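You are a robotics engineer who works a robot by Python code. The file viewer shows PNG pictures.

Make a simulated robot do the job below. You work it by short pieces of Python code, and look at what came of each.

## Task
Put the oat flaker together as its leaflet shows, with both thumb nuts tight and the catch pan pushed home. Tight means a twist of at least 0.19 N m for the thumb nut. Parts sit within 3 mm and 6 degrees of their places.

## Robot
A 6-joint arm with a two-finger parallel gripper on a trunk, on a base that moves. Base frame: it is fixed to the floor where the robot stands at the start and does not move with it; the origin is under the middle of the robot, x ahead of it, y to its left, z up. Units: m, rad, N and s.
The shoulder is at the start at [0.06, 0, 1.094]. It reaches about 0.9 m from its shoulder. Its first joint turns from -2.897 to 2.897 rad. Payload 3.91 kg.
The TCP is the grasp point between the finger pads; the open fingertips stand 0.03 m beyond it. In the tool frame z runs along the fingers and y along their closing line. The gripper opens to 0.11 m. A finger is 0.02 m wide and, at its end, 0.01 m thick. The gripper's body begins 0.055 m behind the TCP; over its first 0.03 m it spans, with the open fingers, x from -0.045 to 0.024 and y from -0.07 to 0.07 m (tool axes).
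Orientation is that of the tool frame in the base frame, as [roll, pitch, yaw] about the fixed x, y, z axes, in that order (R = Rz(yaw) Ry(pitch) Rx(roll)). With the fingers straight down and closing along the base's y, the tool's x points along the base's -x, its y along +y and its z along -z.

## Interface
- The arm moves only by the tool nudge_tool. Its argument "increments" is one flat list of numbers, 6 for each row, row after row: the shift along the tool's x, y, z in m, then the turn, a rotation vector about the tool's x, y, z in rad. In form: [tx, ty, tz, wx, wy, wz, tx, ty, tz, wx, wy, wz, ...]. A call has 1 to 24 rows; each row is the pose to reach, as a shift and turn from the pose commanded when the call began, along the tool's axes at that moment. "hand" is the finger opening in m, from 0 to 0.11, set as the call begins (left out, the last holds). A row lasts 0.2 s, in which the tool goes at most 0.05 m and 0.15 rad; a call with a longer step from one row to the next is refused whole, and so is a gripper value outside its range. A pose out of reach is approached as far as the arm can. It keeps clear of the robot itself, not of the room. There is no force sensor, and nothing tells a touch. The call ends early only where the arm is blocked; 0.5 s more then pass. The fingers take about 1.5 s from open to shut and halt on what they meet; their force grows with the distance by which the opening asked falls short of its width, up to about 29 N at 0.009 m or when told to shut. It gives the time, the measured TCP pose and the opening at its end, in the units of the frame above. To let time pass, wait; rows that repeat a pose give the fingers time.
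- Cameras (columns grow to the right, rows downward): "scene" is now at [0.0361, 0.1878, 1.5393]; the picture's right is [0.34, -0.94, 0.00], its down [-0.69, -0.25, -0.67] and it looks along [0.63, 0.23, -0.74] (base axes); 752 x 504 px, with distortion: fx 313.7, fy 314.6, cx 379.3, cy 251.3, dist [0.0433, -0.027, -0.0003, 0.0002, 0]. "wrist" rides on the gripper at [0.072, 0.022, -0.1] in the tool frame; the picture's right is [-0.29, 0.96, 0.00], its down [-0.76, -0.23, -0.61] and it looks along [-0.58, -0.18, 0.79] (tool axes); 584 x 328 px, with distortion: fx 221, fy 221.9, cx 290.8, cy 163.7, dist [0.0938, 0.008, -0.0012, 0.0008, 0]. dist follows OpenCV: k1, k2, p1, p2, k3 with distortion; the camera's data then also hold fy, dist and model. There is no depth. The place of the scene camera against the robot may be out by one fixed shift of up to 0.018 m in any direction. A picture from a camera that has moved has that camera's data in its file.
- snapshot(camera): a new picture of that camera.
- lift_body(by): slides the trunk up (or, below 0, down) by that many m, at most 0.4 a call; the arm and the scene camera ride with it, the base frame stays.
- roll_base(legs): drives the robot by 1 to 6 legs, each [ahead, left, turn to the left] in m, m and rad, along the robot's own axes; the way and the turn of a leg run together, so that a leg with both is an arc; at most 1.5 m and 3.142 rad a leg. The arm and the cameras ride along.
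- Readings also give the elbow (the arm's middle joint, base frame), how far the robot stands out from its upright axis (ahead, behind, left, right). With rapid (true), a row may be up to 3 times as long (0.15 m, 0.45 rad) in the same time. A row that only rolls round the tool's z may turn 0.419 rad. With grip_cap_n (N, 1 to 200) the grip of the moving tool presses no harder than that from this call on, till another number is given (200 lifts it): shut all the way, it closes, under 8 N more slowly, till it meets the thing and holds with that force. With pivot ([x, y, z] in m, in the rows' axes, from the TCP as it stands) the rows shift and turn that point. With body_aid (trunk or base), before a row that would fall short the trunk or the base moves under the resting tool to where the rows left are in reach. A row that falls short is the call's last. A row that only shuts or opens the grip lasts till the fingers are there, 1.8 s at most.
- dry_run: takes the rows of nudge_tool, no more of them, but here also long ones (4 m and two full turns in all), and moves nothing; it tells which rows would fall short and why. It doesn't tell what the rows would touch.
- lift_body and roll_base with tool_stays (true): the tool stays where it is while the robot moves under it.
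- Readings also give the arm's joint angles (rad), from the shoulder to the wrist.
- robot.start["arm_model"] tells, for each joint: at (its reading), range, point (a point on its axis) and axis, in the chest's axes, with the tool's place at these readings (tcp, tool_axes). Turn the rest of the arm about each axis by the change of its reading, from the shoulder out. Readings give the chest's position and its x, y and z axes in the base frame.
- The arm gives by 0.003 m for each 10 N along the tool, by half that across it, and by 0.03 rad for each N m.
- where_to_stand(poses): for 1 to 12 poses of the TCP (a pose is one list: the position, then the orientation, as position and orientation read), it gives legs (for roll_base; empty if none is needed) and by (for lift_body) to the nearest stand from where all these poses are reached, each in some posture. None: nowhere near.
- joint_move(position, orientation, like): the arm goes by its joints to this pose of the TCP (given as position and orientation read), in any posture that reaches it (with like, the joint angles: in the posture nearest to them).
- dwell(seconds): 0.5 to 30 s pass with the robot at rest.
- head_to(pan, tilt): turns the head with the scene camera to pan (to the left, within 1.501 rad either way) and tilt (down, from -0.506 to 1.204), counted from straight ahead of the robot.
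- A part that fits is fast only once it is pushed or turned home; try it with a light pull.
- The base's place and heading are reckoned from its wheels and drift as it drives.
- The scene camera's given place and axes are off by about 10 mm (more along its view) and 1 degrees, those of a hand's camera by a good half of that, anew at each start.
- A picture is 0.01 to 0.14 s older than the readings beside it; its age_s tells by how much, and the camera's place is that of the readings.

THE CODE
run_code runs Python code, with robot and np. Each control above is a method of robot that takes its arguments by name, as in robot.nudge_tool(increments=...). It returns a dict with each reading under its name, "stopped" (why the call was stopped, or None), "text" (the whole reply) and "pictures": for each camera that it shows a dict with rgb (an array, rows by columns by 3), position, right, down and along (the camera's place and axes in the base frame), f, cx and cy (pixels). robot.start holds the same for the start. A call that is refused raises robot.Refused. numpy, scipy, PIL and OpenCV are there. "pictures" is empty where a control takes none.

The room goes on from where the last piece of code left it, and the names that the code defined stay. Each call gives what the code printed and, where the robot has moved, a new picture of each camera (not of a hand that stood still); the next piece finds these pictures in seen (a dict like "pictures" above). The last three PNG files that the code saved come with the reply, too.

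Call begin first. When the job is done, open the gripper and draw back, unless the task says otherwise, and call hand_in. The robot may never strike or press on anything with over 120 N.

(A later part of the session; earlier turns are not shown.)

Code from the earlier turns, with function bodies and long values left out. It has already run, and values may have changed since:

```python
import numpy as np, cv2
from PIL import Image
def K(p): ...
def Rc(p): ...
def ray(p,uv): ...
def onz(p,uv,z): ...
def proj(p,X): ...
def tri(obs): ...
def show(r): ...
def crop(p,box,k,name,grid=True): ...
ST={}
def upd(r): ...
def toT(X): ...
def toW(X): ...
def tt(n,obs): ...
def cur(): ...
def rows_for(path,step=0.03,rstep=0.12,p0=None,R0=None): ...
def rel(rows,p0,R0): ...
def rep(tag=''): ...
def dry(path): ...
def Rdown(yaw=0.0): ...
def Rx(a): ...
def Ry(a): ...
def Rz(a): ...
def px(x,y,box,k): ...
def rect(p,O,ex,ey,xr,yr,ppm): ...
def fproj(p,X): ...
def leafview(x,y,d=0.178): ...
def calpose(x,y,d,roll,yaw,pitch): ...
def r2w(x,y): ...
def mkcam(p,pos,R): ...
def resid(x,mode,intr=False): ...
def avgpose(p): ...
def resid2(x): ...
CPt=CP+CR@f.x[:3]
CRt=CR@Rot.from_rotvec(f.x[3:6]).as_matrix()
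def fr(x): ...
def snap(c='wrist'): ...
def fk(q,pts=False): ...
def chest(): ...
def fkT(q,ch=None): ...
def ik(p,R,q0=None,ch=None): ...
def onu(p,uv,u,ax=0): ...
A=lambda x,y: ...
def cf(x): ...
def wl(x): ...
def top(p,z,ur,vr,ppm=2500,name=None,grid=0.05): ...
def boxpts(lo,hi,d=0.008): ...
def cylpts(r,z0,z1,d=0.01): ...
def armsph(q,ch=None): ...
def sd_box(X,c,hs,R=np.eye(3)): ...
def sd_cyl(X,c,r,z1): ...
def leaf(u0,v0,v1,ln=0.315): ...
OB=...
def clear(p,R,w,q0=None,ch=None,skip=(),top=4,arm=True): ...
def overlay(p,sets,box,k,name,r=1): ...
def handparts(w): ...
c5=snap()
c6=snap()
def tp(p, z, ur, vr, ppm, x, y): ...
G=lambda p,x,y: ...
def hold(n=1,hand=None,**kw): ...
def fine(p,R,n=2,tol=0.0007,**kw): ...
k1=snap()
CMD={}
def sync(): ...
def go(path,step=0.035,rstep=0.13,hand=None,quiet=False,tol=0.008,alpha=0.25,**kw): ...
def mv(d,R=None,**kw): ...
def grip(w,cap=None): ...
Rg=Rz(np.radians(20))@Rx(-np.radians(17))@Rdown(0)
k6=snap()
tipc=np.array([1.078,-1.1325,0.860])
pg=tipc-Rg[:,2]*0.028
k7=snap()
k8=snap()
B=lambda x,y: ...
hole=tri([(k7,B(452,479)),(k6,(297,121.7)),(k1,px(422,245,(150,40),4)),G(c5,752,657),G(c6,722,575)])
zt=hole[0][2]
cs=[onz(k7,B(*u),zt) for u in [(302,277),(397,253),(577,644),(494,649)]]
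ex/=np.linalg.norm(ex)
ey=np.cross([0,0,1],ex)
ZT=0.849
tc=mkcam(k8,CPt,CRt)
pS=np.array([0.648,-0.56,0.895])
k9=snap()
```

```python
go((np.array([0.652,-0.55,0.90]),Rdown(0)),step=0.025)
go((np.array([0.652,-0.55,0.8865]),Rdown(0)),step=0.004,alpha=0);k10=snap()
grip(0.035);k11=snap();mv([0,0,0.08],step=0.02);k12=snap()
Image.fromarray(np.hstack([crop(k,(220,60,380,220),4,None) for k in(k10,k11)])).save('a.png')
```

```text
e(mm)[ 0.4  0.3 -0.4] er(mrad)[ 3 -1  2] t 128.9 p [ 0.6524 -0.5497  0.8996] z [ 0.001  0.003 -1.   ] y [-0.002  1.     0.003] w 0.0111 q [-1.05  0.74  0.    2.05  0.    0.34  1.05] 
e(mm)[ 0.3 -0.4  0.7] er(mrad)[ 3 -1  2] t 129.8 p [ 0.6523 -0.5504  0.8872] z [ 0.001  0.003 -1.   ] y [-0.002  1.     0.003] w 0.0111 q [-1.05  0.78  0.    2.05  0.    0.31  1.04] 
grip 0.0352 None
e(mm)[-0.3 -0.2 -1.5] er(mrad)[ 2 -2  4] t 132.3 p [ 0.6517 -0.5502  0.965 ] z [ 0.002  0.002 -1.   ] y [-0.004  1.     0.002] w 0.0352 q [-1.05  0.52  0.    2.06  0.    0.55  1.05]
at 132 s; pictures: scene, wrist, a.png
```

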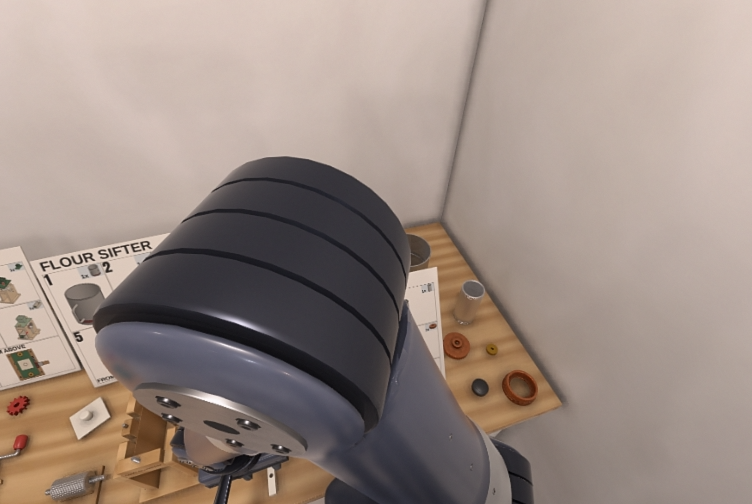

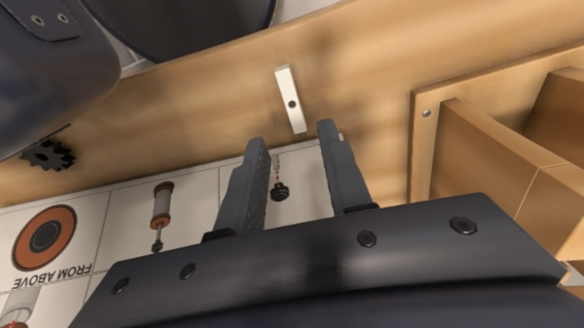

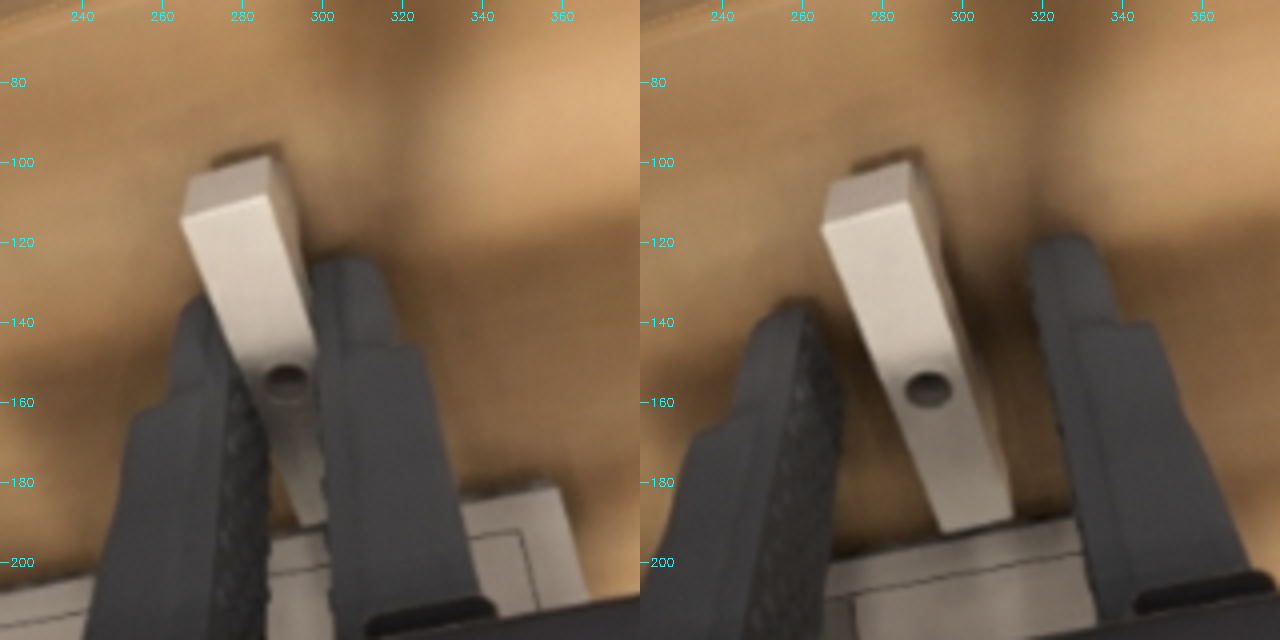

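```python
go([(np.array([0.66,-0.6,1.2]),Rdown(0)),(np.array([0.8,-0.8,1.22]),Rdown(0)),(np.array([0.97,-1.0,1.2]),Rdown(0)),(np.array([1.02,-1.014,1.05]),Rdown(0))],hand=0.03,alpha=0.8)
k13=snap();top(k13,0.98,(0.94,1.12),(-1.1,-0.88),4000,'a.png',0.02)
```

```text
e(mm)[-0.4 -0.9 -0.5] er(mrad)[-2  0  4] t 139.2 p [ 1.0196 -1.0149  1.0495] z [ 0.    -0.002 -1.   ] y [-0.004  1.    -0.002] w 0.0297 q [ 0.36  0.85  0.    1.09  0.    1.2  -0.36]
at 139 s; pictures: scene, wrist, a.png
```

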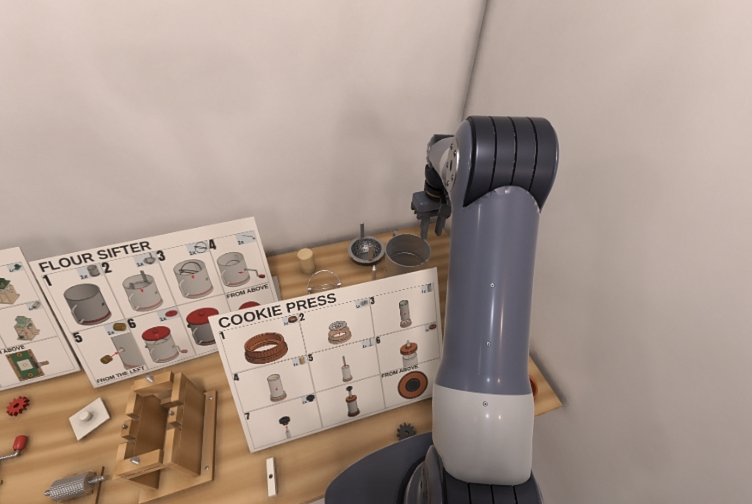

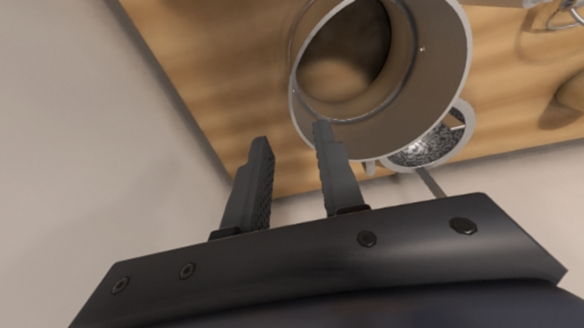

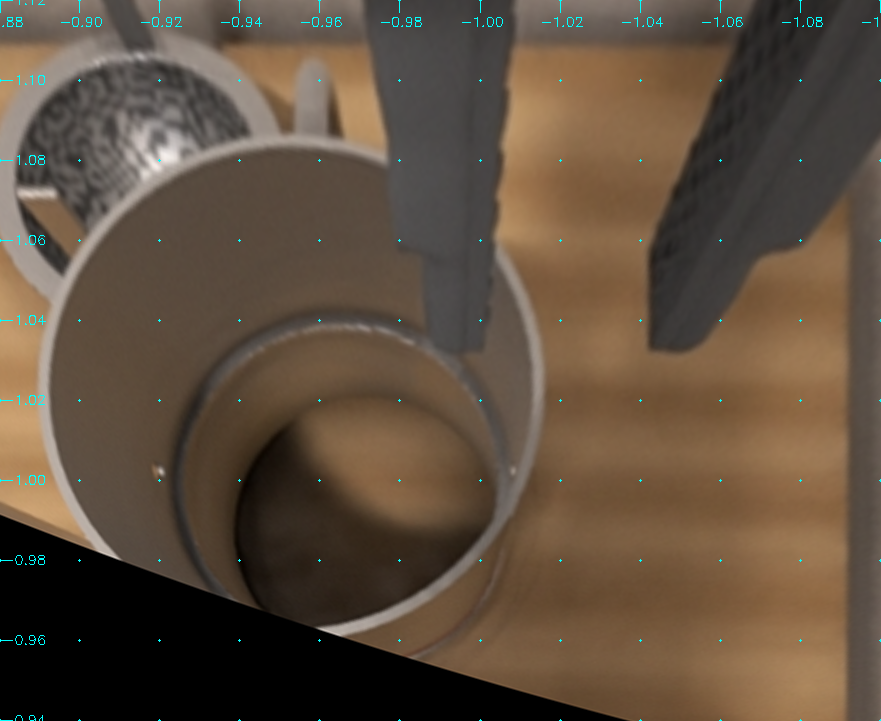

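```python
go((np.array([1.023,-1.014,0.972]),Rdown(0)),step=0.015,alpha=0)
grip(0.0,cap=200)
mv([0,0,0.007],step=0.004)
mv([0.02,-0.05,0],step=0.008);mv([0.0195,-0.017,0],step=0.008)
mv([0,0,-0.007],step=0.003)
grip(0.03);mv([0,0,0.07],step=0.02)
go((np.array([1.0,-1.07,1.17]),Rdown(0)));k14=snap()
CAN=(1.062,-1.02)
top(k14,0.98,(0.96,1.2),(-1.2,-0.92),3000,'a.png',0.02)
go((np.array([0.78,-1.07,1.10]),Rdown(0)),hand=0.06);k15=snap()
top(k15,ZT+0.011,(0.62,0.92),(-1.2,-0.92),3000,'b.png',0.02)
```

```text
e(mm)[-0.4  0.4 -0.6] er(mrad)[1 2 4] t 140.8 p [ 1.0226 -1.0136  0.9714] z [-0.002  0.001 -1.   ] y [-0.004  1.     0.001] w 0.0297 q [ 0.35  0.97  0.    1.13  0.    1.04 -0.36] 
grip 0.0023 None
e(mm)[0.8 1.1 0.5] er(mrad)[-4  2 -4] t 143.0 p [ 1.0238 -1.0129  0.9795] z [-0.002 -0.004 -1.   ] y [ 0.004  1.    -0.004] w 0.0023 q [ 0.35  0.96  0.    1.13 -0.    1.06 -0.34] 
e(mm)[0.5 0.7 1.7] er(mrad)[-2  2 -4] t 144.8 p [ 1.0435 -1.0633  0.9807] z [-0.002 -0.002 -1.   ] y [ 0.004  1.    -0.002] w 0.0023 q [ 0.42  1.05  0.    0.94 -0.    1.15 -0.41] 
e(mm)[ 1.5 -0.3  0.6] er(mrad)[-1  1 -7] t 146.0 p [ 1.064  -1.0813  0.9796] z [-0.001 -0.001 -1.   ] y [ 0.007  1.    -0.001] w 0.0023 q [ 0.43  1.12  0.    0.8  -0.    1.22 -0.42] 
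e(mm)[-0.3 -0.9  0.7] er(mrad)[-1  3 -4] t 146.9 p [ 1.0622 -1.0819  0.9727] z [-0.003 -0.001 -1.   ] y [ 0.004  1.    -0.001] w 0.0023 q [ 0.43  1.13  0.    0.8  -0.    1.21 -0.42] 
grip 0.0305 None
e(mm)[ 1.   0.9 -0.9] er(mrad)[-1  4 -4] t 149.4 p [ 1.0635 -1.0801  1.0411] z [-0.004 -0.001 -1.   ] y [ 0.004  1.    -0.001] w 0.0305 q [ 0.43  1.05  0.    0.74 -0.    1.35 -0.42] 
e(mm)[0.5 1.1 0.9] er(mrad)[-1  3 -4] t 150.9 p [ 1.0005 -1.0689  1.1709] z [-0.003 -0.001 -1.   ] y [ 0.004  1.    -0.001] w 0.0305 q [ 0.46  0.75  0.    0.89 -0.    1.5  -0.45] 
e(mm)[-0.  -1.3  2.1] er(mrad)[-3  1  4] t 153.2 p [ 0.78   -1.0713  1.1021] z [-0.001 -0.003 -1.   ] y [-0.004  1.    -0.003] w 0.0596 q [ 0.73  0.35  0.    1.73  0.    1.06 -0.73]
at 153 s; pictures: scene, wrist, a.png, b.png
```

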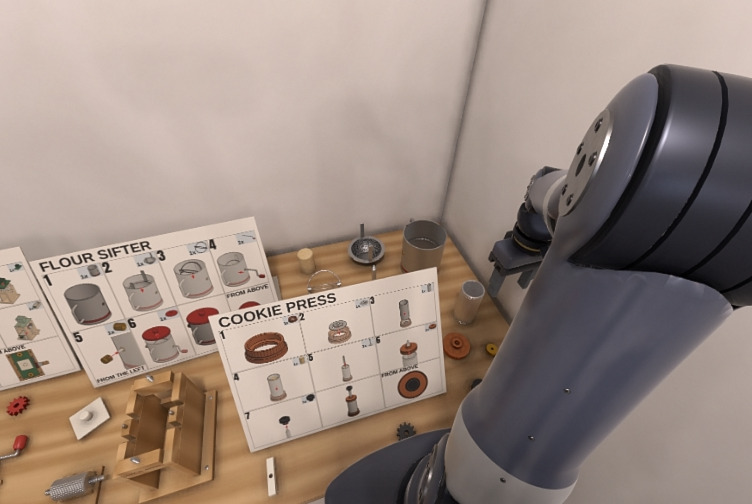

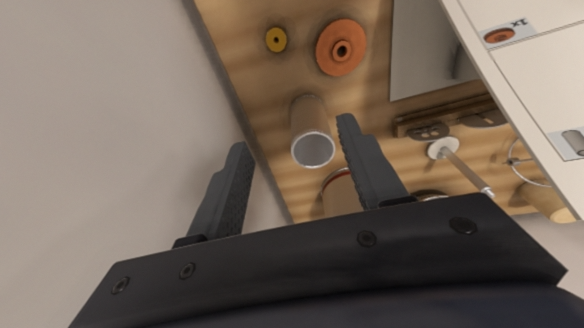

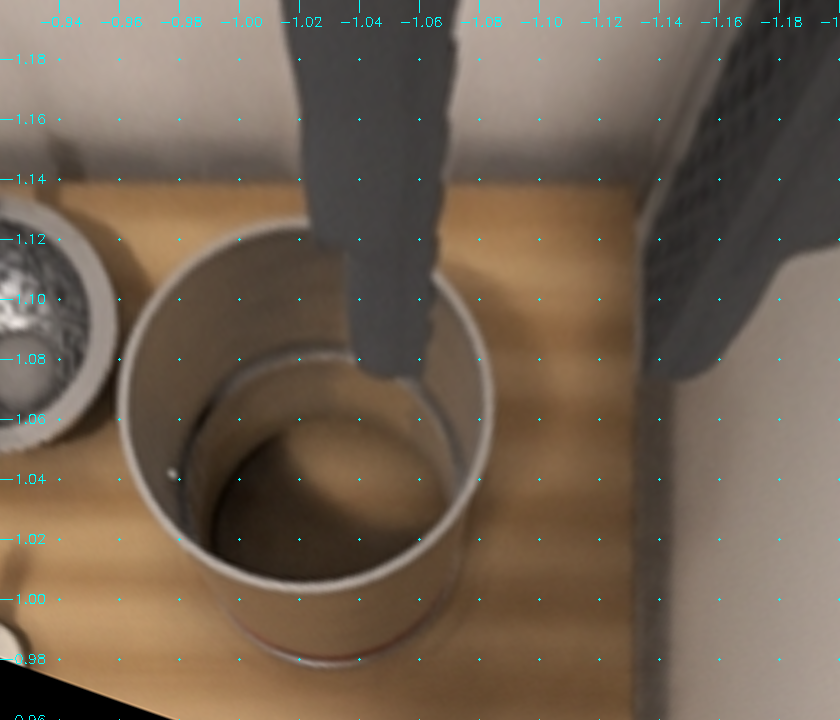

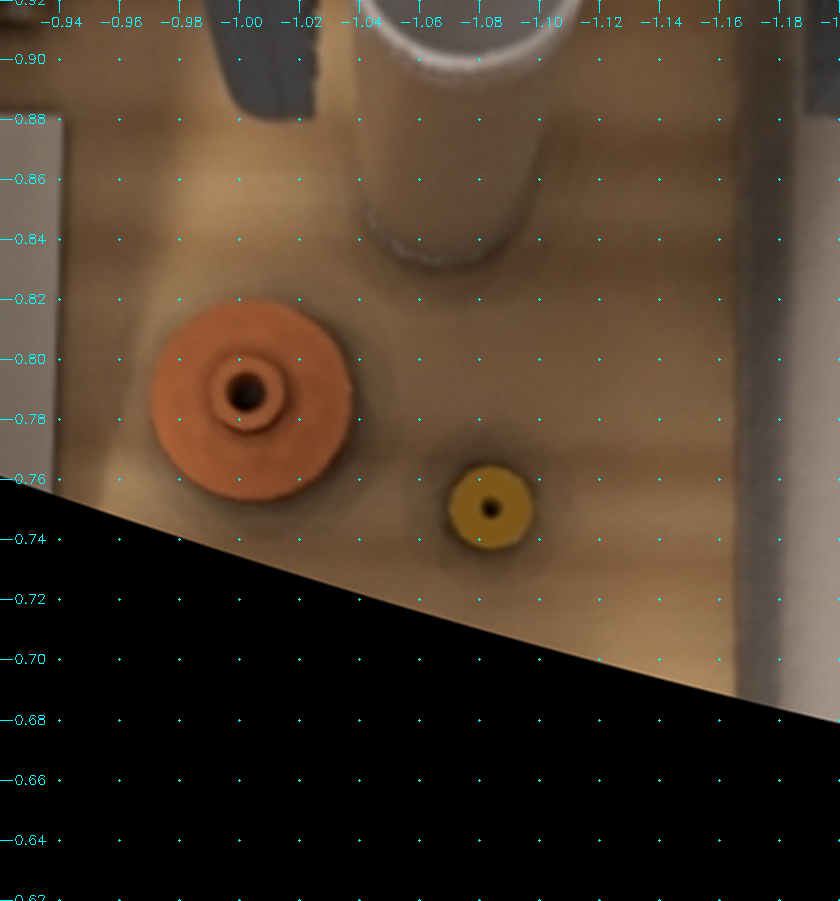

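```python
pn=np.array([0.7505,-1.0835,0.881]);print(clear(pn,Rdown(0),0.044,skip=['table']))
go((pn+[0,0,0.05],Rdown(0)),hand=0.044,step=0.025,alpha=0.6);n1=snap()
top(n1,ZT+0.011,(0.71,0.79),(-1.13,-1.04),8000,'a.png',0.01)
```

```text
([(0.018, 'fing', 'orange'), (0.023, 'tip', 'orange'), (0.04, 'body', 'barrel'), (0.04, 'body', 'wallR')], array([ 0.81,  0.85,  0.  ,  1.87, -0.  ,  0.42, -0.81]), np.float64(0.0))
e(mm)[-0.5  0.4 -1.1] er(mrad)[-3  1  4] t 155.1 p [ 0.75   -1.0831  0.9299] z [-0.001 -0.003 -1.   ] y [-0.004  1.    -0.003] w 0.0434 q [ 0.81  0.71  0.    1.88  0.    0.55 -0.81]
at 155 s; pictures: scene, wrist, a.png
```

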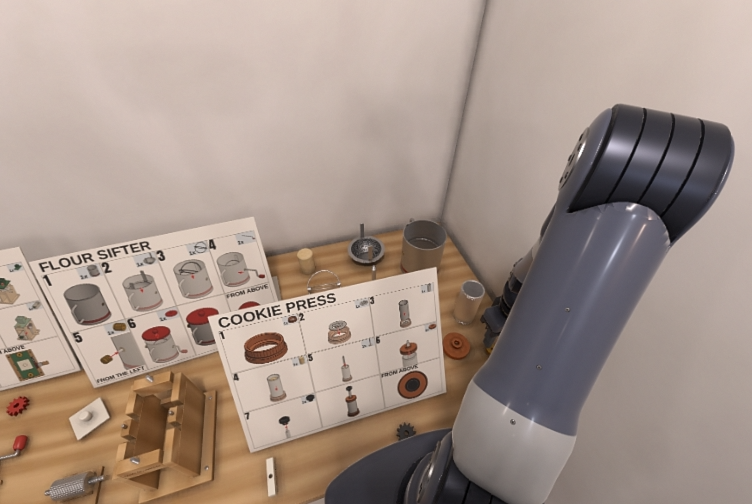

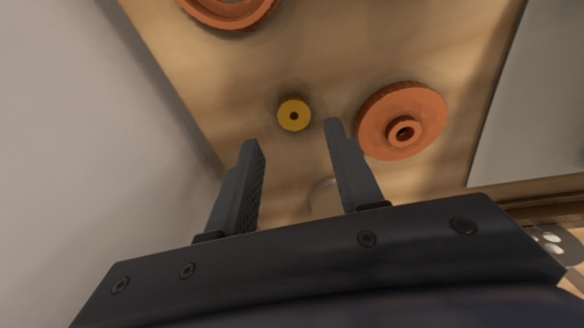

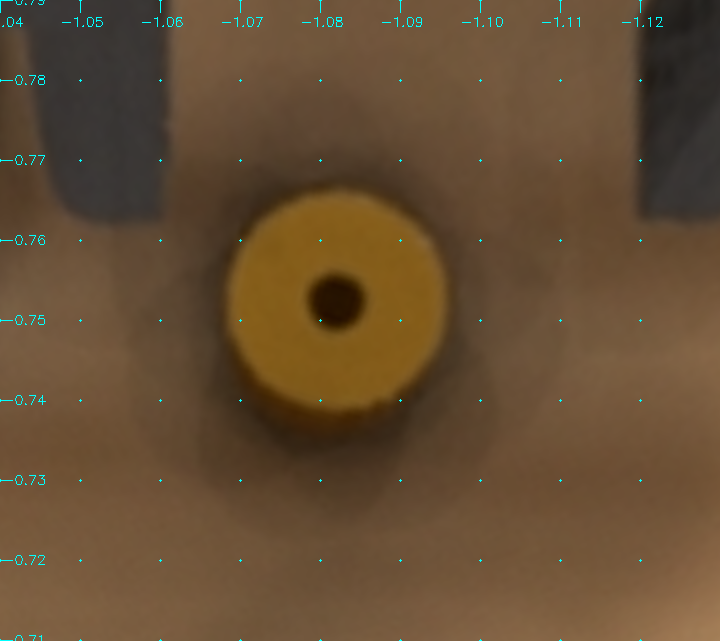

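```python
go((np.array([0.7515,-1.082,0.881]),Rdown(0)),step=0.01,alpha=0);n2=snap()
grip(0.0,cap=15);n3=snap()
mv([0,0,0.03],step=0.01);n4=snap()
Image.fromarray(np.hstack([crop(k,(240,90,350,200),5,None) for k in(n2,n3,n4)])).save('a.png')
```

```text
e(mm)[ 0.7  0.9 -0.4] er(mrad)[ 0 -1 -4] t 156.6 p [ 0.7522 -1.0811  0.8806] z [ 0.001 -0.    -1.   ] y [ 0.004  1.    -0.   ] w 0.0434 q [ 0.8   0.85  0.    1.87 -0.    0.42 -0.79] 
grip 0.0264 None
e(mm)[ 0.8 -1.   0.3] er(mrad)[ 0  0 -4] t 159.3 p [ 0.7523 -1.083   0.9113] z [-0. -0. -1.] y [ 0.004  1.    -0.   ] w 0.0264 q [ 0.8   0.76  0.    1.88 -0.    0.5  -0.79]
at 159 s; pictures: scene, wrist, a.png
```

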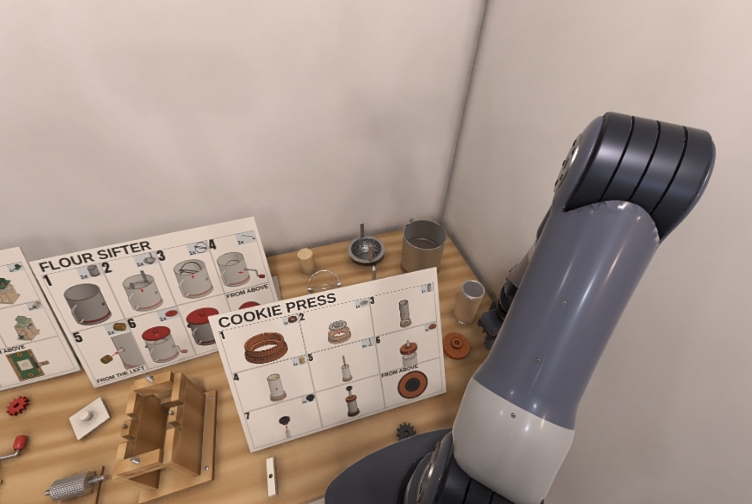

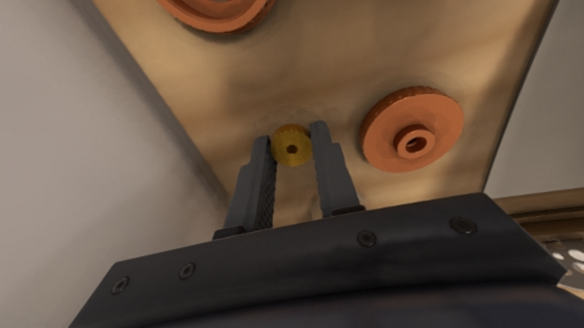

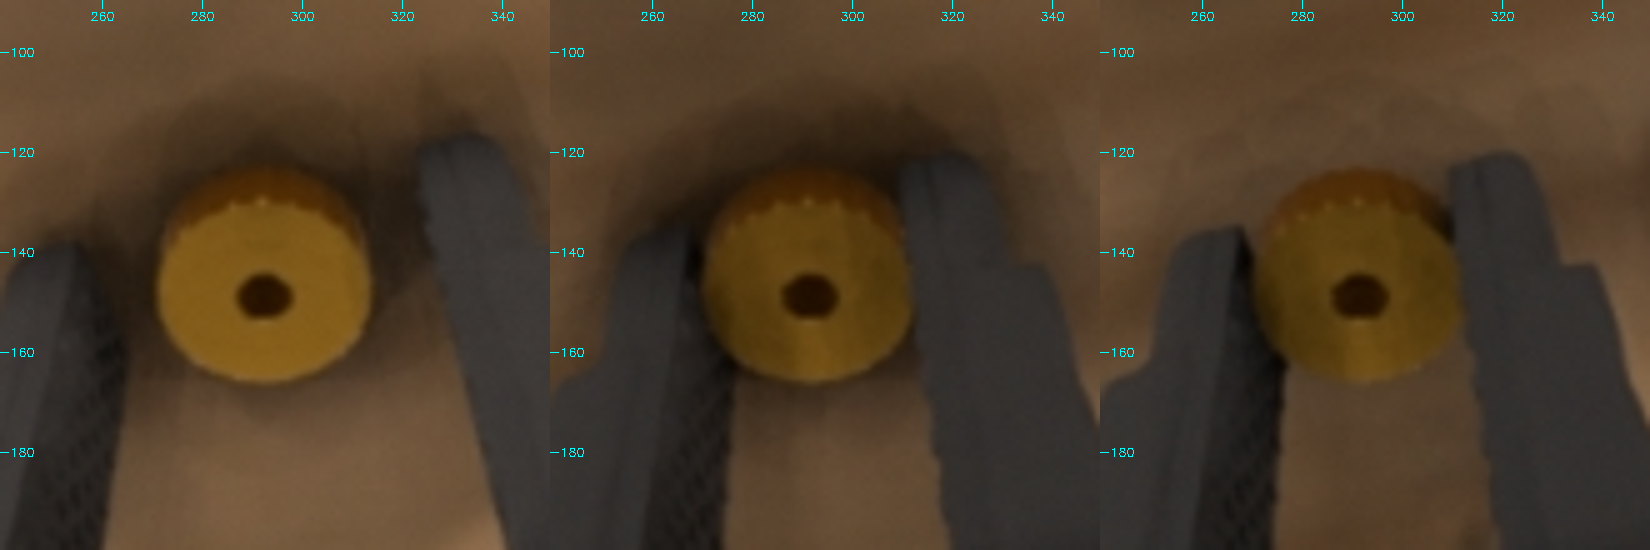

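```python
pS=np.array([0.64,-0.485,0.881]);print(clear(pS,Rdown(0),0.044,skip=['table']))
go([(np.array([0.75,-1.07,1.05]),Rdown(0)),(np.array([0.76,-1.0,1.2]),Rdown(0)),(np.array([0.77,-0.8,1.22]),Rdown(0)),(np.array([0.66,-0.55,1.2]),Rdown(0)),(pS+[0,0,0.03],Rdown(0))],alpha=0.7)
go((pS,Rdown(0)),step=0.006,alpha=0);grip(0.044);mv([0,0,0.1],step=0.025);n5=snap()
```

```text
([(0.003, 'body', 'frame'), (0.035, 'wrist', 'frame'), (0.041, 'fing', 'frame'), (0.045, 'tip', 'frame')], array([-1.17,  0.85,  0.  ,  1.87, -0.  ,  0.42,  1.17]), np.float64(0.0))
e(mm)[3.2 1.4 1.7] er(mrad)[ 6 -1 -7] t 167.2 p [ 0.6432 -0.4836  0.9127] z [ 0.001  0.006 -1.   ] y [0.007 1.    0.006] w 0.0264 q [-1.16  0.76  0.    1.88  0.    0.49  1.16] 
e(mm)[2.  0.6 0.1] er(mrad)[2 1 3] t 168.8 p [ 0.642  -0.4844  0.8811] z [-0.001  0.002 -1.   ] y [-0.003  1.     0.002] w 0.0264 q [-1.16  0.85  0.    1.87  0.    0.42  1.16] 
grip 0.0441 None
e(mm)[2.9 0.2 0.4] er(mrad)[-1  1  3] t 171.4 p [ 0.6429 -0.4848  0.9814] z [-0.001 -0.001 -1.   ] y [-0.003  1.    -0.001] w 0.0441 q [-1.17  0.57  0.    1.88  0.    0.69  1.16]
at 171 s; pictures: scene, wrist
```

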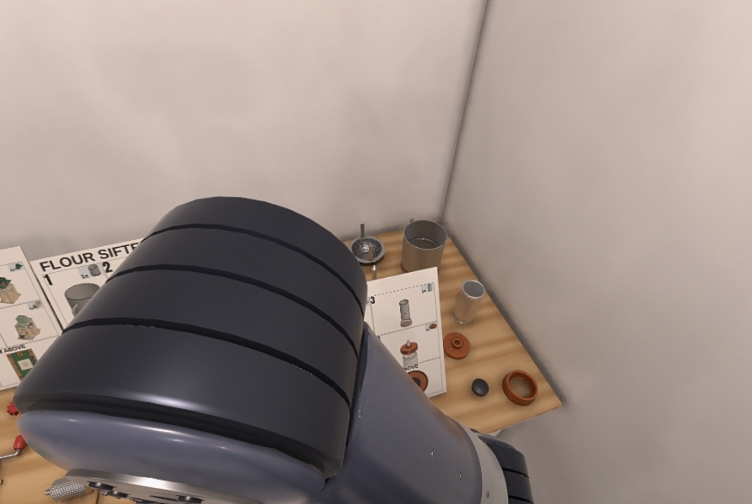

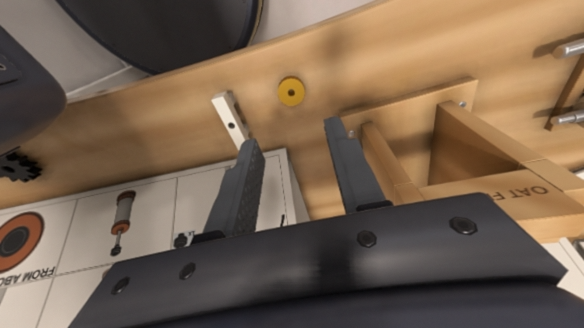

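```python
P1=(np.array([1.10,-0.68,1.20]),Rz(0.9)@Ry(-0.35)@Rdown(0));P2=(np.array([1.15,-0.68,1.08]),Rz(1.1)@Ry(-0.45)@Rdown(0))
print(clear(*P1,0.044));print(clear(*P2,0.044))
go([(np.array([0.66,-0.55,1.22]),Rdown(0)),(np.array([0.85,-0.7,1.24]),Rz(0.4)@Rdown(0)),P1],alpha=0.8);m1=snap()
crop(m1,(150,0,450,200),5,'a.png')
```

```text
([(0.086, 'body', 'wallB'), (0.092, 'tip', 'sifter'), (0.108, 'tip', 'wallB'), (0.109, 'fing', 'wallB')], array([-0.15,  0.76,  0.  ,  0.82,  0.25,  1.3 , -0.79]), np.float64(0.0))
([(0.037, 'body', 'wallB'), (0.053, 'tip', 'sifter'), (0.057, 'fing', 'sifter'), (0.057, 'fing', 'wallB')], array([-0.1 ,  1.01,  0.  ,  0.77,  0.42,  1.15, -1.13]), np.float64(0.0))
e(mm)[-0.1  1.6  0.9] er(mrad)[-4 -1 -1] t 177.0 p [ 1.0999 -0.6784  1.2009] z [ 0.214  0.264 -0.94 ] y [-0.783  0.622 -0.003] w 0.0441 q [-0.15  0.76  0.    0.83  0.24  1.3  -0.78]
at 177 s; pictures: scene, wrist, a.png
```

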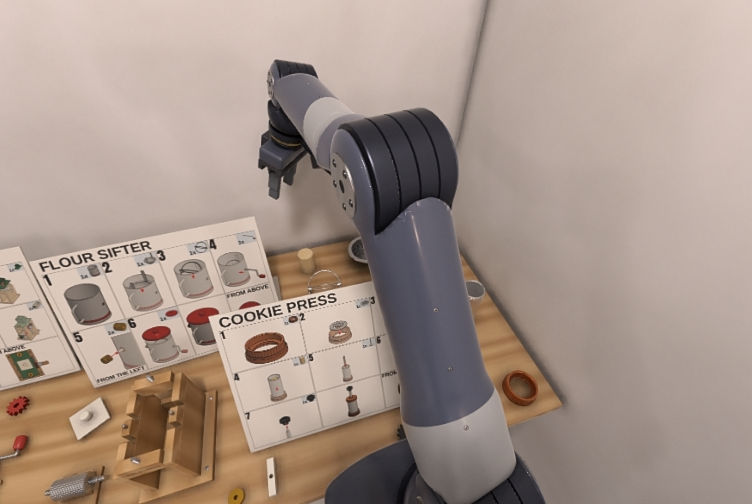

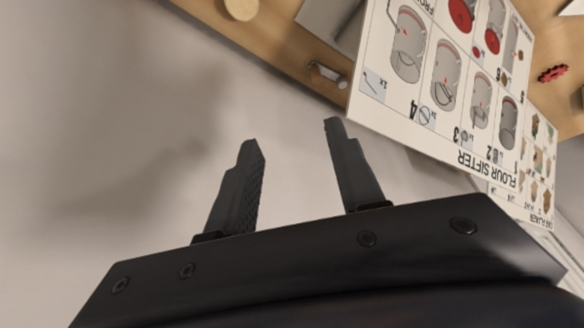

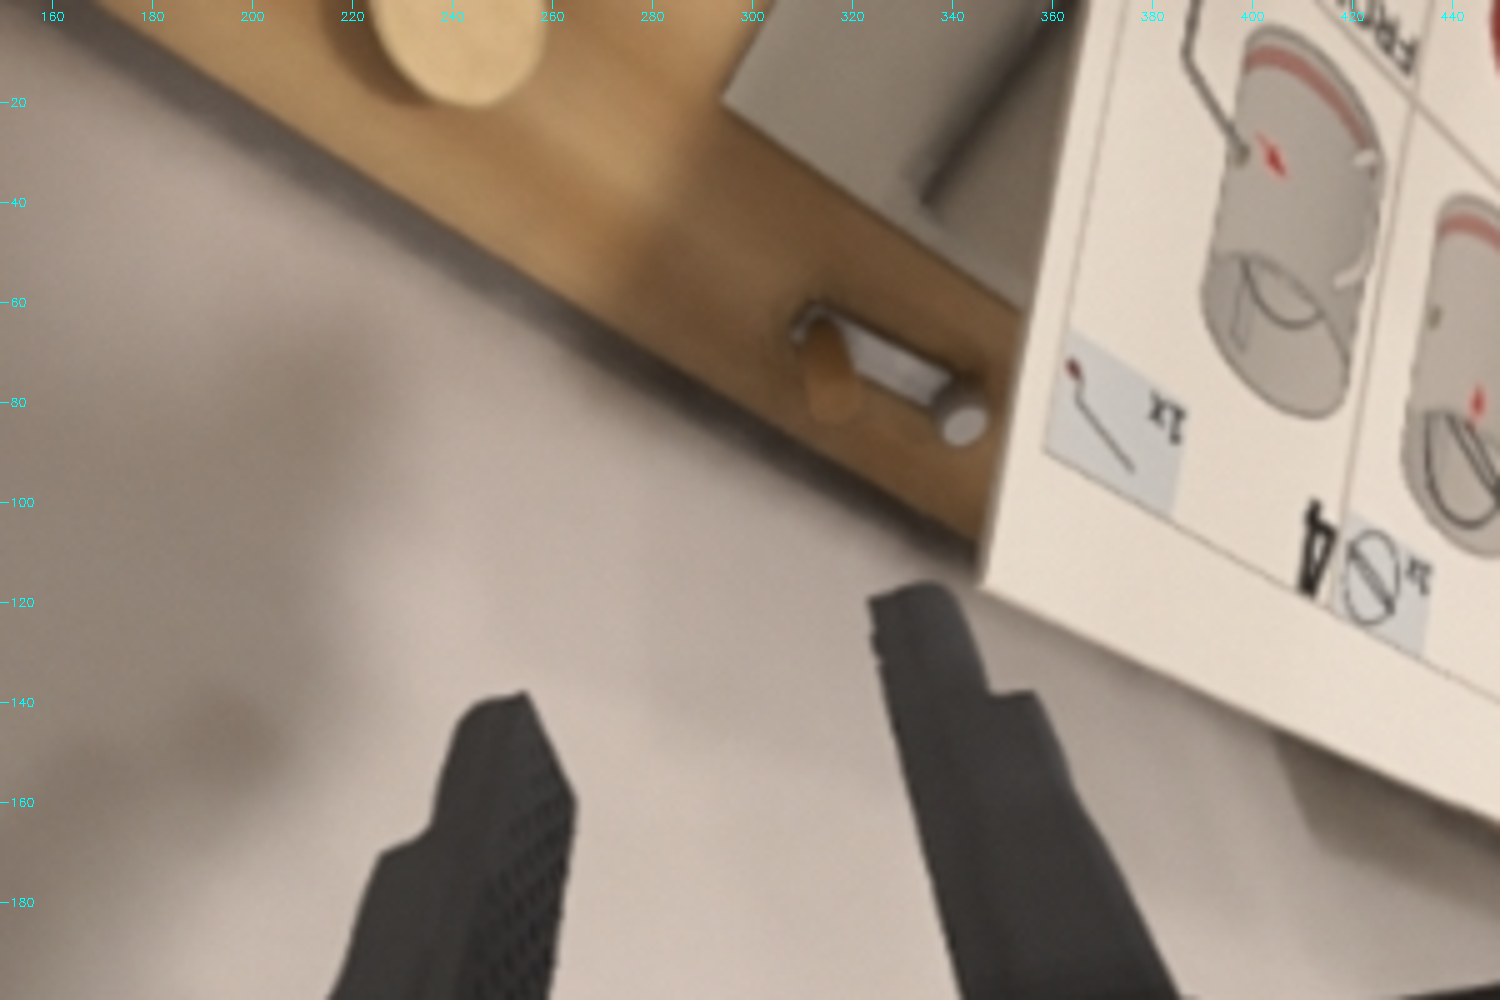

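```python
go(P2,step=0.025,alpha=0.5);m2=snap()
crop(m2,(200,0,480,190),5,'a.png')
```

```text
e(mm)[ 0.4 -0.5  0.2] er(mrad)[ 1 -1  1] t 178.7 p [ 1.1504 -0.6805  1.0802] z [ 0.198  0.388 -0.9  ] y [-0.892  0.452 -0.001] w 0.0441 q [-0.1   1.    0.    0.78  0.42  1.14 -1.14]
at 179 s; pictures: scene, wrist, a.png
```

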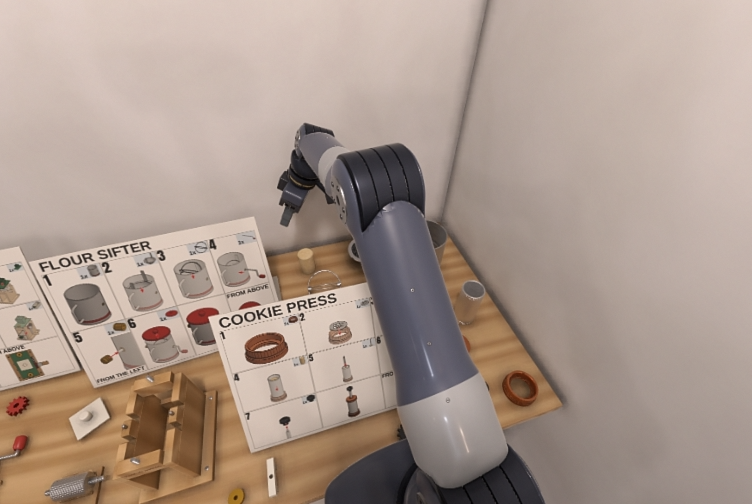

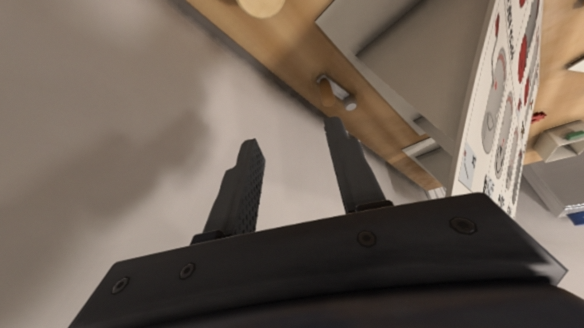

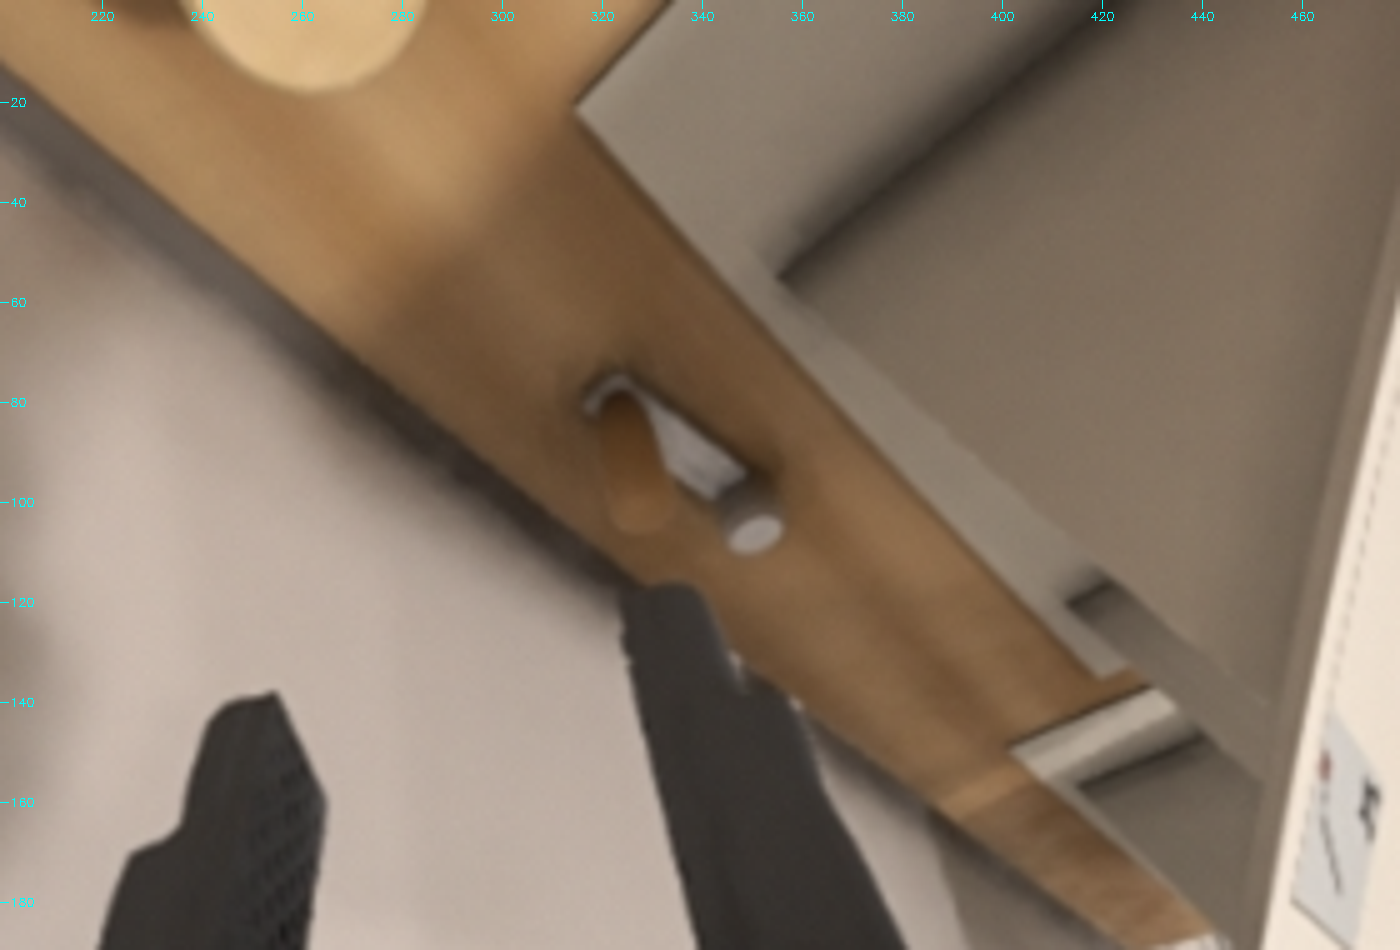

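```python
A=lambda x,y:px(x,y,(150,0),5);B=lambda x,y:px(x,y,(200,0),5)
for n,ua,ub in [('hub top',(963,426),(755,534)),('grip top',(833,400),(642,508)),('stand corner',(722,97),(574,108)),('prop foot',(925,205),(778,277)),('arm end a',(815,306),(622,375)),('arm end b',(793,338),(586,410))]:
    print(n,tri([(m1,A(*ua)),(m2,B(*ub))]))
print('leaf TR',tri([(m1,A(981,585)),(snap('scene'),(255,217))]))
print('leaf edge',tri([(m1,(358.3,89.5)),(m2,B(1294,900))]))
print('prop edge',[onu(m2,B(*u),-0.512,1) for u in [(778,277),(1100,570),(1260,705)]])
print('table back',[onz(m2,B(*u),ZT) for u in [(0,60),(620,570),(1130,935)]],[onz(m1,A(*u),ZT) for u in [(95,0),(975,535)]])
print('shadow edge',[onz(m2,B(*u),ZT) for u in [(0,125),(600,625)]],[onz(m1,A(*u),ZT) for u in [(10,10),(940,562)]])
print('dough',[onz(m2,B(*u),0.915) for u in [(180,0),(310,92),(428,0)]],[onz(m1,A(*u),0.915) for u in [(375,0),(475,105),(547,20)]])
```

```text
hub top (array([ 1.1851, -0.4402,  0.8696]), [array([ 0. , -0.1]), array([-0. ,  0.1])])
grip top (array([ 1.1912, -0.5166,  0.8992]), [array([ 0., -0.]), array([-0.,  0.])])
stand corner (array([ 1.1485, -0.596 ,  0.848 ]), [array([-0. ,  0.2]), array([ 0.1, -0.3])])
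prop foot (array([ 1.1353, -0.5085,  0.845 ]), [array([ 0.1, -0.2]), array([-0.1,  0.3])])
arm end a (array([ 1.1843, -0.523 ,  0.8534]), [array([ 0.1, -0.2]), array([-0.1,  0.2])])
arm end b (array([ 1.1986, -0.5233,  0.8562]), [array([ 0., -0.]), array([-0.,  0.])])
leaf TR (array([ 1.1127, -0.5881,  1.1094]), [array([0.5, 3.8]), array([1.2, 1.3])])
leaf edge (array([ 1.0886, -0.5904,  1.089 ]), [array([ 0.1, -0.2]), array([-0.2,  0.2])])
prop edge [array([ 1.1343, -0.512 ,  0.8487]), array([ 1.0942, -0.512 ,  0.9875]), array([ 1.0815, -0.512 ,  1.0306])]
table back [array([ 1.2364, -0.6997,  0.849 ]), array([ 1.2399, -0.4401,  0.849 ]), array([1.2301, 0.3033, 0.849 ])] [array([ 1.2365, -0.7681,  0.849 ]), array([ 1.2357, -0.3696,  0.849 ])]
shadow edge [array([ 1.2493, -0.6932,  0.849 ]), array([ 1.2661, -0.417 ,  0.849 ])] [array([ 1.2537, -0.7868,  0.849 ]), array([ 1.2579, -0.3719,  0.849 ])]
dough [array([ 1.1711, -0.6997,  0.915 ]), array([ 1.1663, -0.6749,  0.915 ]), array([ 1.1409, -0.6696,  0.915 ])] [array([ 1.1613, -0.7088,  0.915 ]), array([ 1.1684, -0.6776,  0.915 ]), array([ 1.1395, -0.6702,  0.915 ])]
at 179 s; pictures: none, as the robot has not moved
```

```python
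OB['wallB']=lambda X:1.25-X[:,0]
OB['sifter']=leaf(0.968,-0.596,-0.175,0.305)
def prop(v,u0=0.968):
    def f(X):
        n1=np.array([0.956,0,0.293]);d1=(X-np.array([1.137,0,0.849]))@n1
        d2=(X-np.array([u0,0,0.849]))@np.array([-0.866,0,0.5])
        return np.maximum(np.maximum(d1,d2),abs(X[:,1]-v)-0.004)
    return f
OB['prop']=prop(-0.51)
OB['cookie']=leaf(0.708,-0.94,-0.51,0.305)
OB['dough']=lambda X:sd_cyl(X,(1.152,-0.69),0.024,0.918)
OB['frame']=lambda X:sd_box(X,np.array([0.775,-0.38,0.92]),np.array([0.075,0.04,0.09]))
g0=np.array([1.191,-0.5165,0.885]);res=[]
for yaw in(30,40,50,60,70,80,90):
  for pit in(20,30,40,50):
    for flip in(0,1):
      R=Rz(np.radians(yaw))@Ry(-np.radians(pit))@Rdown(np.pi*flip)
      c,q,e=clear(g0-R[:,2]*0.017,R,0.036,skip=[('tip','table')],top=2,q0=ST['q']+[0,0,0,0,0,0,np.pi*flip])
      if e<1e-3: res.append((c[0][0],yaw,pit,flip,c,q))
res.sort(key=lambda x:-x[0])
for x in res[:10]:print(x)
```

```text
(0.009, 60, 50, 1, [(0.009, 'arm', 'cookie'), (0.012, 'body', 'prop')], array([-0.25,  1.42,  0.  ,  0.7 ,  1.11,  0.66,  1.55]))
(0.008, 60, 50, 0, [(0.008, 'arm', 'cookie'), (0.012, 'cam', 'wire')], array([-0.25,  1.42,  0.  ,  0.7 ,  1.11,  0.66, -1.59]))
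(0.008, 70, 40, 0, [(0.008, 'arm', 'cookie'), (0.009, 'body', 'wallB')], array([-0.26,  1.49,  0.  ,  0.43,  0.73,  0.91, -1.33]))
(0.008, 70, 40, 1, [(0.008, 'arm', 'cookie'), (0.014, 'body', 'wallB')], array([-0.26,  1.49,  0.  ,  0.43,  0.73,  0.91,  1.81]))
(0.005, 70, 50, 0, [(0.005, 'arm', 'cookie'), (0.008, 'cam', 'dough')], array([-0.22,  1.49,  0.  ,  0.53,  1.02,  0.86, -1.6 ]))
(0.005, 70, 50, 1, [(0.005, 'arm', 'cookie'), (0.019, 'body', 'prop')], array([-0.22,  1.49,  0.  ,  0.53,  1.02,  0.86,  1.54]))
(0.003, 50, 50, 0, [(0.003, 'wrist', 'sifter'), (0.004, 'arm', 'sifter')], array([-0.29,  1.36,  0.  ,  0.82,  1.21,  0.47, -1.58]))
(0.003, 50, 50, 1, [(0.003, 'wrist', 'sifter'), (0.004, 'arm', 'sifter')], array([-0.29,  1.36,  0.  ,  0.82,  1.21,  0.47,  1.57]))
(0.003, 60, 40, 0, [(0.003, 'arm', 'sifter'), (0.009, 'wrist', 'sifter')], array([-0.28,  1.42,  0.  ,  0.59,  0.73,  0.73, -1.23]))
(0.003, 60, 40, 1, [(0.003, 'arm', 'sifter'), (0.009, 'wrist', 'sifter')], array([-0.28,  1.42,  0.  ,  0.59,  0.73,  0.73,  1.91]))
at 179 s; pictures: none, as the robot has not moved
```

```python
res=[]
for bu,bv in[(0.44,-0.72),(0.48,-0.82),(0.48,-0.72),(0.48,-0.62),(0.44,-0.62)]:
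 ch=(np.array([bu,bv,1.148]),np.eye(3));best=[]
 for yaw in(62,68,74,80):
  for pit in(38,44,50,56):
    for flip in(0,1):
      R=Rz(np.radians(yaw))@Ry(-np.radians(pit))@Rdown(np.pi*flip)
      c,q,e=clear(g0-R[:,2]*0.019,R,0.034,skip=[('tip','table')],top=3,q0=np.array([-.2,1.3,0,.7,.9,.8,-1.5+np.pi*flip]),ch=ch)
      if e<1e-3: best.append((c[0][0],yaw,pit,flip,c,q))
 best.sort(key=lambda x:-x[0]);print(bu,bv)
 for x in best[:3]:print('   ',x)
```

```text
0.44 -0.72
    (0.018, 68, 50, 1, [(0.018, 'body', 'prop'), (0.021, 'arm', 'cookie'), (0.021, 'body', 'wallB')], array([-0.07,  1.43,  0.  ,  0.68,  1.07,  0.9 ,  1.37]))
    (0.017, 68, 44, 1, [(0.017, 'body', 'prop'), (0.018, 'body', 'wallB'), (0.021, 'arm', 'sifter')], array([-0.09,  1.42,  0.  ,  0.65,  0.91,  0.9 ,  1.52]))
    (0.016, 62, 50, 1, [(0.016, 'body', 'prop'), (0.02, 'arm', 'cookie'), (0.023, 'fing', 'prop')], array([-0.09,  1.39,  0.  ,  0.78,  1.14,  0.79,  1.37]))
0.48 -0.82
    (0.018, 68, 50, 1, [(0.018, 'body', 'prop'), (0.021, 'body', 'wallB'), (0.026, 'fing', 'prop')], array([-0.24,  1.37,  0.  ,  0.83,  1.18,  0.74,  1.35]))
    (0.018, 68, 56, 1, [(0.018, 'body', 'dough'), (0.021, 'wrist', 'dough'), (0.024, 'body', 'wallB')], array([-0.22,  1.39,  0.  ,  0.85,  1.36,  0.77,  1.18]))
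    (0.017, 68, 44, 1, [(0.017, 'body', 'prop'), (0.018, 'body', 'wallB'), (0.025, 'arm', 'sifter')], array([-0.26,  1.36,  0.  ,  0.79,  0.98,  0.73,  1.55]))
0.48 -0.72
    (0.018, 68, 50, 1, [(0.018, 'body', 'prop'), (0.021, 'body', 'wallB'), (0.026, 'fing', 'prop')], array([-0.08,  1.33,  0.  ,  0.92,  1.18,  0.84,  1.21]))
    (0.018, 68, 56, 1, [(0.018, 'body', 'dough'), (0.021, 'wrist', 'dough'), (0.024, 'body', 'wallB')], array([-0.05,  1.36,  0.  ,  0.93,  1.32,  0.89,  1.08]))
    (0.017, 68, 44, 1, [(0.017, 'body', 'prop'), (0.018, 'body', 'wallB'), (0.021, 'arm', 'sifter')], array([-0.1 ,  1.31,  0.  ,  0.9 ,  1.01,  0.81,  1.37]))
0.48 -0.62
    (0.018, 68, 50, 1, [(0.018, 'body', 'prop'), (0.021, 'body', 'wallB'), (0.026, 'fing', 'prop')], array([0.09, 1.33, 0.  , 0.91, 1.11, 0.96, 1.15]))
    (0.018, 68, 56, 1, [(0.018, 'body', 'dough'), (0.021, 'wrist', 'dough'), (0.024, 'body', 'wallB')], array([0.12, 1.37, 0.  , 0.91, 1.23, 1.01, 1.04]))
    (0.017, 74, 56, 1, [(0.017, 'body', 'wallB'), (0.019, 'wrist', 'dough'), (0.02, 'body', 'dough')], array([0.12, 1.41, 0.  , 0.81, 1.15, 1.12, 1.07]))
0.44 -0.62
    (0.018, 68, 50, 1, [(0.018, 'body', 'prop'), (0.021, 'arm', 'cookie'), (0.021, 'body', 'wallB')], array([0.09, 1.44, 0.  , 0.67, 1.03, 1.02, 1.3 ]))
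    (0.016, 62, 50, 1, [(0.016, 'body', 'prop'), (0.02, 'arm', 'cookie'), (0.023, 'arm', 'sifter')], array([0.08, 1.39, 0.  , 0.78, 1.1 , 0.91, 1.29]))
    (0.015, 68, 44, 1, [(0.015, 'arm', 'sifter'), (0.017, 'body', 'prop'), (0.018, 'body', 'wallB')], array([0.06, 1.41, 0.  , 0.66, 0.9 , 1.  , 1.41]))
at 179 s; pictures: none, as the robot has not moved
```

```python
Ra=Rz(0.9)@Ry(-0.35)
go([P1,(np.array([1.02,-0.72,1.22]),Ra@Rdown(0))])
go([(np.array([1.02,-0.72,1.22]),Ra@Rdown(-1.5)),(np.array([1.02,-0.72,1.22]),Ra@Rdown(-np.pi+0.001))],hand=0.034)
r=upd(robot.roll_base(legs=[[0.03,0.07,0]]));show(r);sync();print(chest())
Rk=Rz(np.radians(68))@Ry(-np.radians(50))@Rdown(np.pi);pk=g0-Rk[:,2]*0.019
path=[(np.array([1.11,-0.68,1.12]),Rk),(np.array([1.13,-0.66,1.02]),Rk),(np.array([1.16,-0.60,0.95]),Rk),(pk-Rk[:,2]*0.035,Rk),(pk,Rk)]
def chk(path,w,skip=[('tip','table')],step=0.03,extra=None,verbose=True):
    q=ST['q'].copy();worst=None
    for p,R in rows_for(path,step,0.15,CMD['p'],CMD['R']):
        c,q2,e=clear(p,R,w,skip=skip,top=2,q0=q)
        if verbose: print(p.round(3),c,q2,e)
        q=q2
        if worst is None or c[0][0]<worst[0][0][0]: worst=(c,p.round(3),q2)
        if e>1e-3: print('IK FAIL',p,e,q2)
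    print('worst',worst,'end q',q)
chk(path,0.034)
```

```text
e(mm)[0.5 0.3 0.6] er(mrad)[ 3 -1  7] t 180.6 p [ 1.0205 -0.7197  1.2206] z [ 0.212  0.273 -0.938] y [-0.788  0.616  0.001] w 0.0441 q [-0.09  0.5   0.    1.17  0.27  1.23 -0.88] 
e(mm)[0.3 0.1 0.4] er(mrad)[ 1  0 -1] t 186.5 p [ 1.0203 -0.7199  1.2204] z [ 0.213  0.27  -0.939] y [ 0.783 -0.621 -0.001] w 0.034 q [-0.09  0.5   0.    1.17  0.27  1.24  2.27] 
{'stopped': None, 't': 187.8, 'position': [1.2076, 0.2568, 1.2203], 'orientation': [3.14, -0.351, 1.667], 'gripper_width': 0.034, 'joint angles': [-0.091, 0.499, 0.0, 1.171, 0.267, 1.237, 2.272], 'trunk travel left (down, up)': [-0.583, 0.007], 'robot x, y, heading': [0.8571, -0.2149, 0.764], 'chest position': [0.8569, -0.2177, 1.1418], 'head pan, tilt': [-0.298, 0.801]}
(array([ 0.4674, -0.7505,  1.1418]), array([[ 1.    , -0.0006,  0.0008],
       [ 0.0006,  1.    ,  0.0007],
       [-0.0009, -0.0007,  1.    ]]))
[ 1.061 -0.657  1.2  ] [(0.088, 'tip', 'sifter'), (0.109, 'tip', 'prop')] [-0.04  0.53  0.    1.21  0.4   1.15  2.11] 0.0
[ 1.073 -0.663  1.18 ] [(0.073, 'tip', 'sifter'), (0.096, 'fing', 'sifter')] [0.01 0.57 0.   1.24 0.55 1.1  1.92] 0.0
[ 1.086 -0.668  1.16 ] [(0.061, 'tip', 'sifter'), (0.083, 'fing', 'sifter')] [0.06 0.63 0.   1.25 0.7  1.07 1.73] 0.0
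[ 1.098 -0.674  1.14 ] [(0.053, 'tip', 'sifter'), (0.074, 'fing', 'sifter')] [0.1  0.7  0.   1.24 0.84 1.08 1.54] 0.0
[ 1.11 -0.68  1.12] [(0.05, 'tip', 'sifter'), (0.07, 'fing', 'sifter')] [0.14 0.79 0.   1.21 0.97 1.12 1.37] 0.0
[ 1.115 -0.675  1.095] [(0.042, 'tip', 'sifter'), (0.059, 'fing', 'sifter')] [0.13 0.83 0.   1.22 1.   1.09 1.33] 0.0
[ 1.12 -0.67  1.07] [(0.039, 'tip', 'sifter'), (0.052, 'fing', 'sifter')] [0.12 0.88 0.   1.21 1.02 1.05 1.29] 0.0
[ 1.125 -0.665  1.045] [(0.042, 'tip', 'sifter'), (0.048, 'fing', 'sifter')] [0.11 0.93 0.   1.2  1.04 1.03 1.26] 0.0
[ 1.13 -0.66  1.02] [(0.049, 'fing', 'sifter'), (0.051, 'tip', 'sifter')] [0.1  0.99 0.   1.19 1.07 1.   1.22] 0.0
[ 1.138 -0.645  1.002] [(0.049, 'fing', 'sifter'), (0.052, 'body', 'sifter')] [0.07 1.03 0.   1.16 1.08 0.97 1.22] 0.0
[ 1.145 -0.63   0.985] [(0.036, 'body', 'sifter'), (0.052, 'fing', 'sifter')] [0.05 1.08 0.   1.12 1.1  0.94 1.22] 0.0
[ 1.152 -0.615  0.968] [(0.026, 'body', 'sifter'), (0.043, 'body', 'wire')] [0.02 1.13 0.   1.09 1.12 0.92 1.22] 0.0
[ 1.16 -0.6   0.95] [(0.027, 'body', 'sifter'), (0.03, 'body', 'wire')] [-0.01  1.18  0.    1.04  1.13  0.9   1.22] 0.0
[ 1.168 -0.577  0.935] [(0.023, 'body', 'dough'), (0.024, 'body', 'sifter')] [-0.05  1.23  0.    0.99  1.14  0.87  1.24] 0.0
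[ 1.176 -0.555  0.92 ] [(0.026, 'body', 'sifter'), (0.027, 'body', 'dough')] [-0.08  1.28  0.    0.93  1.15  0.85  1.27] 0.0
[ 1.181 -0.542  0.908] [(0.026, 'body', 'wallB'), (0.026, 'fing', 'prop')] [-0.1   1.32  0.    0.89  1.15  0.84  1.29] 0.0
[ 1.186 -0.53   0.897] [(0.018, 'body', 'prop'), (0.021, 'body', 'wallB')] [-0.12  1.35  0.    0.84  1.14  0.83  1.31] 0.0
worst ([(0.018, 'body', 'prop'), (0.021, 'body', 'wallB')], array([ 1.186, -0.53 ,  0.897]), array([-0.12,  1.35,  0.  ,  0.84,  1.14,  0.83,  1.31])) end q [-0.12  1.35  0.    0.84  1.14  0.83  1.31]
at 188 s; pictures: scene, wrist
```

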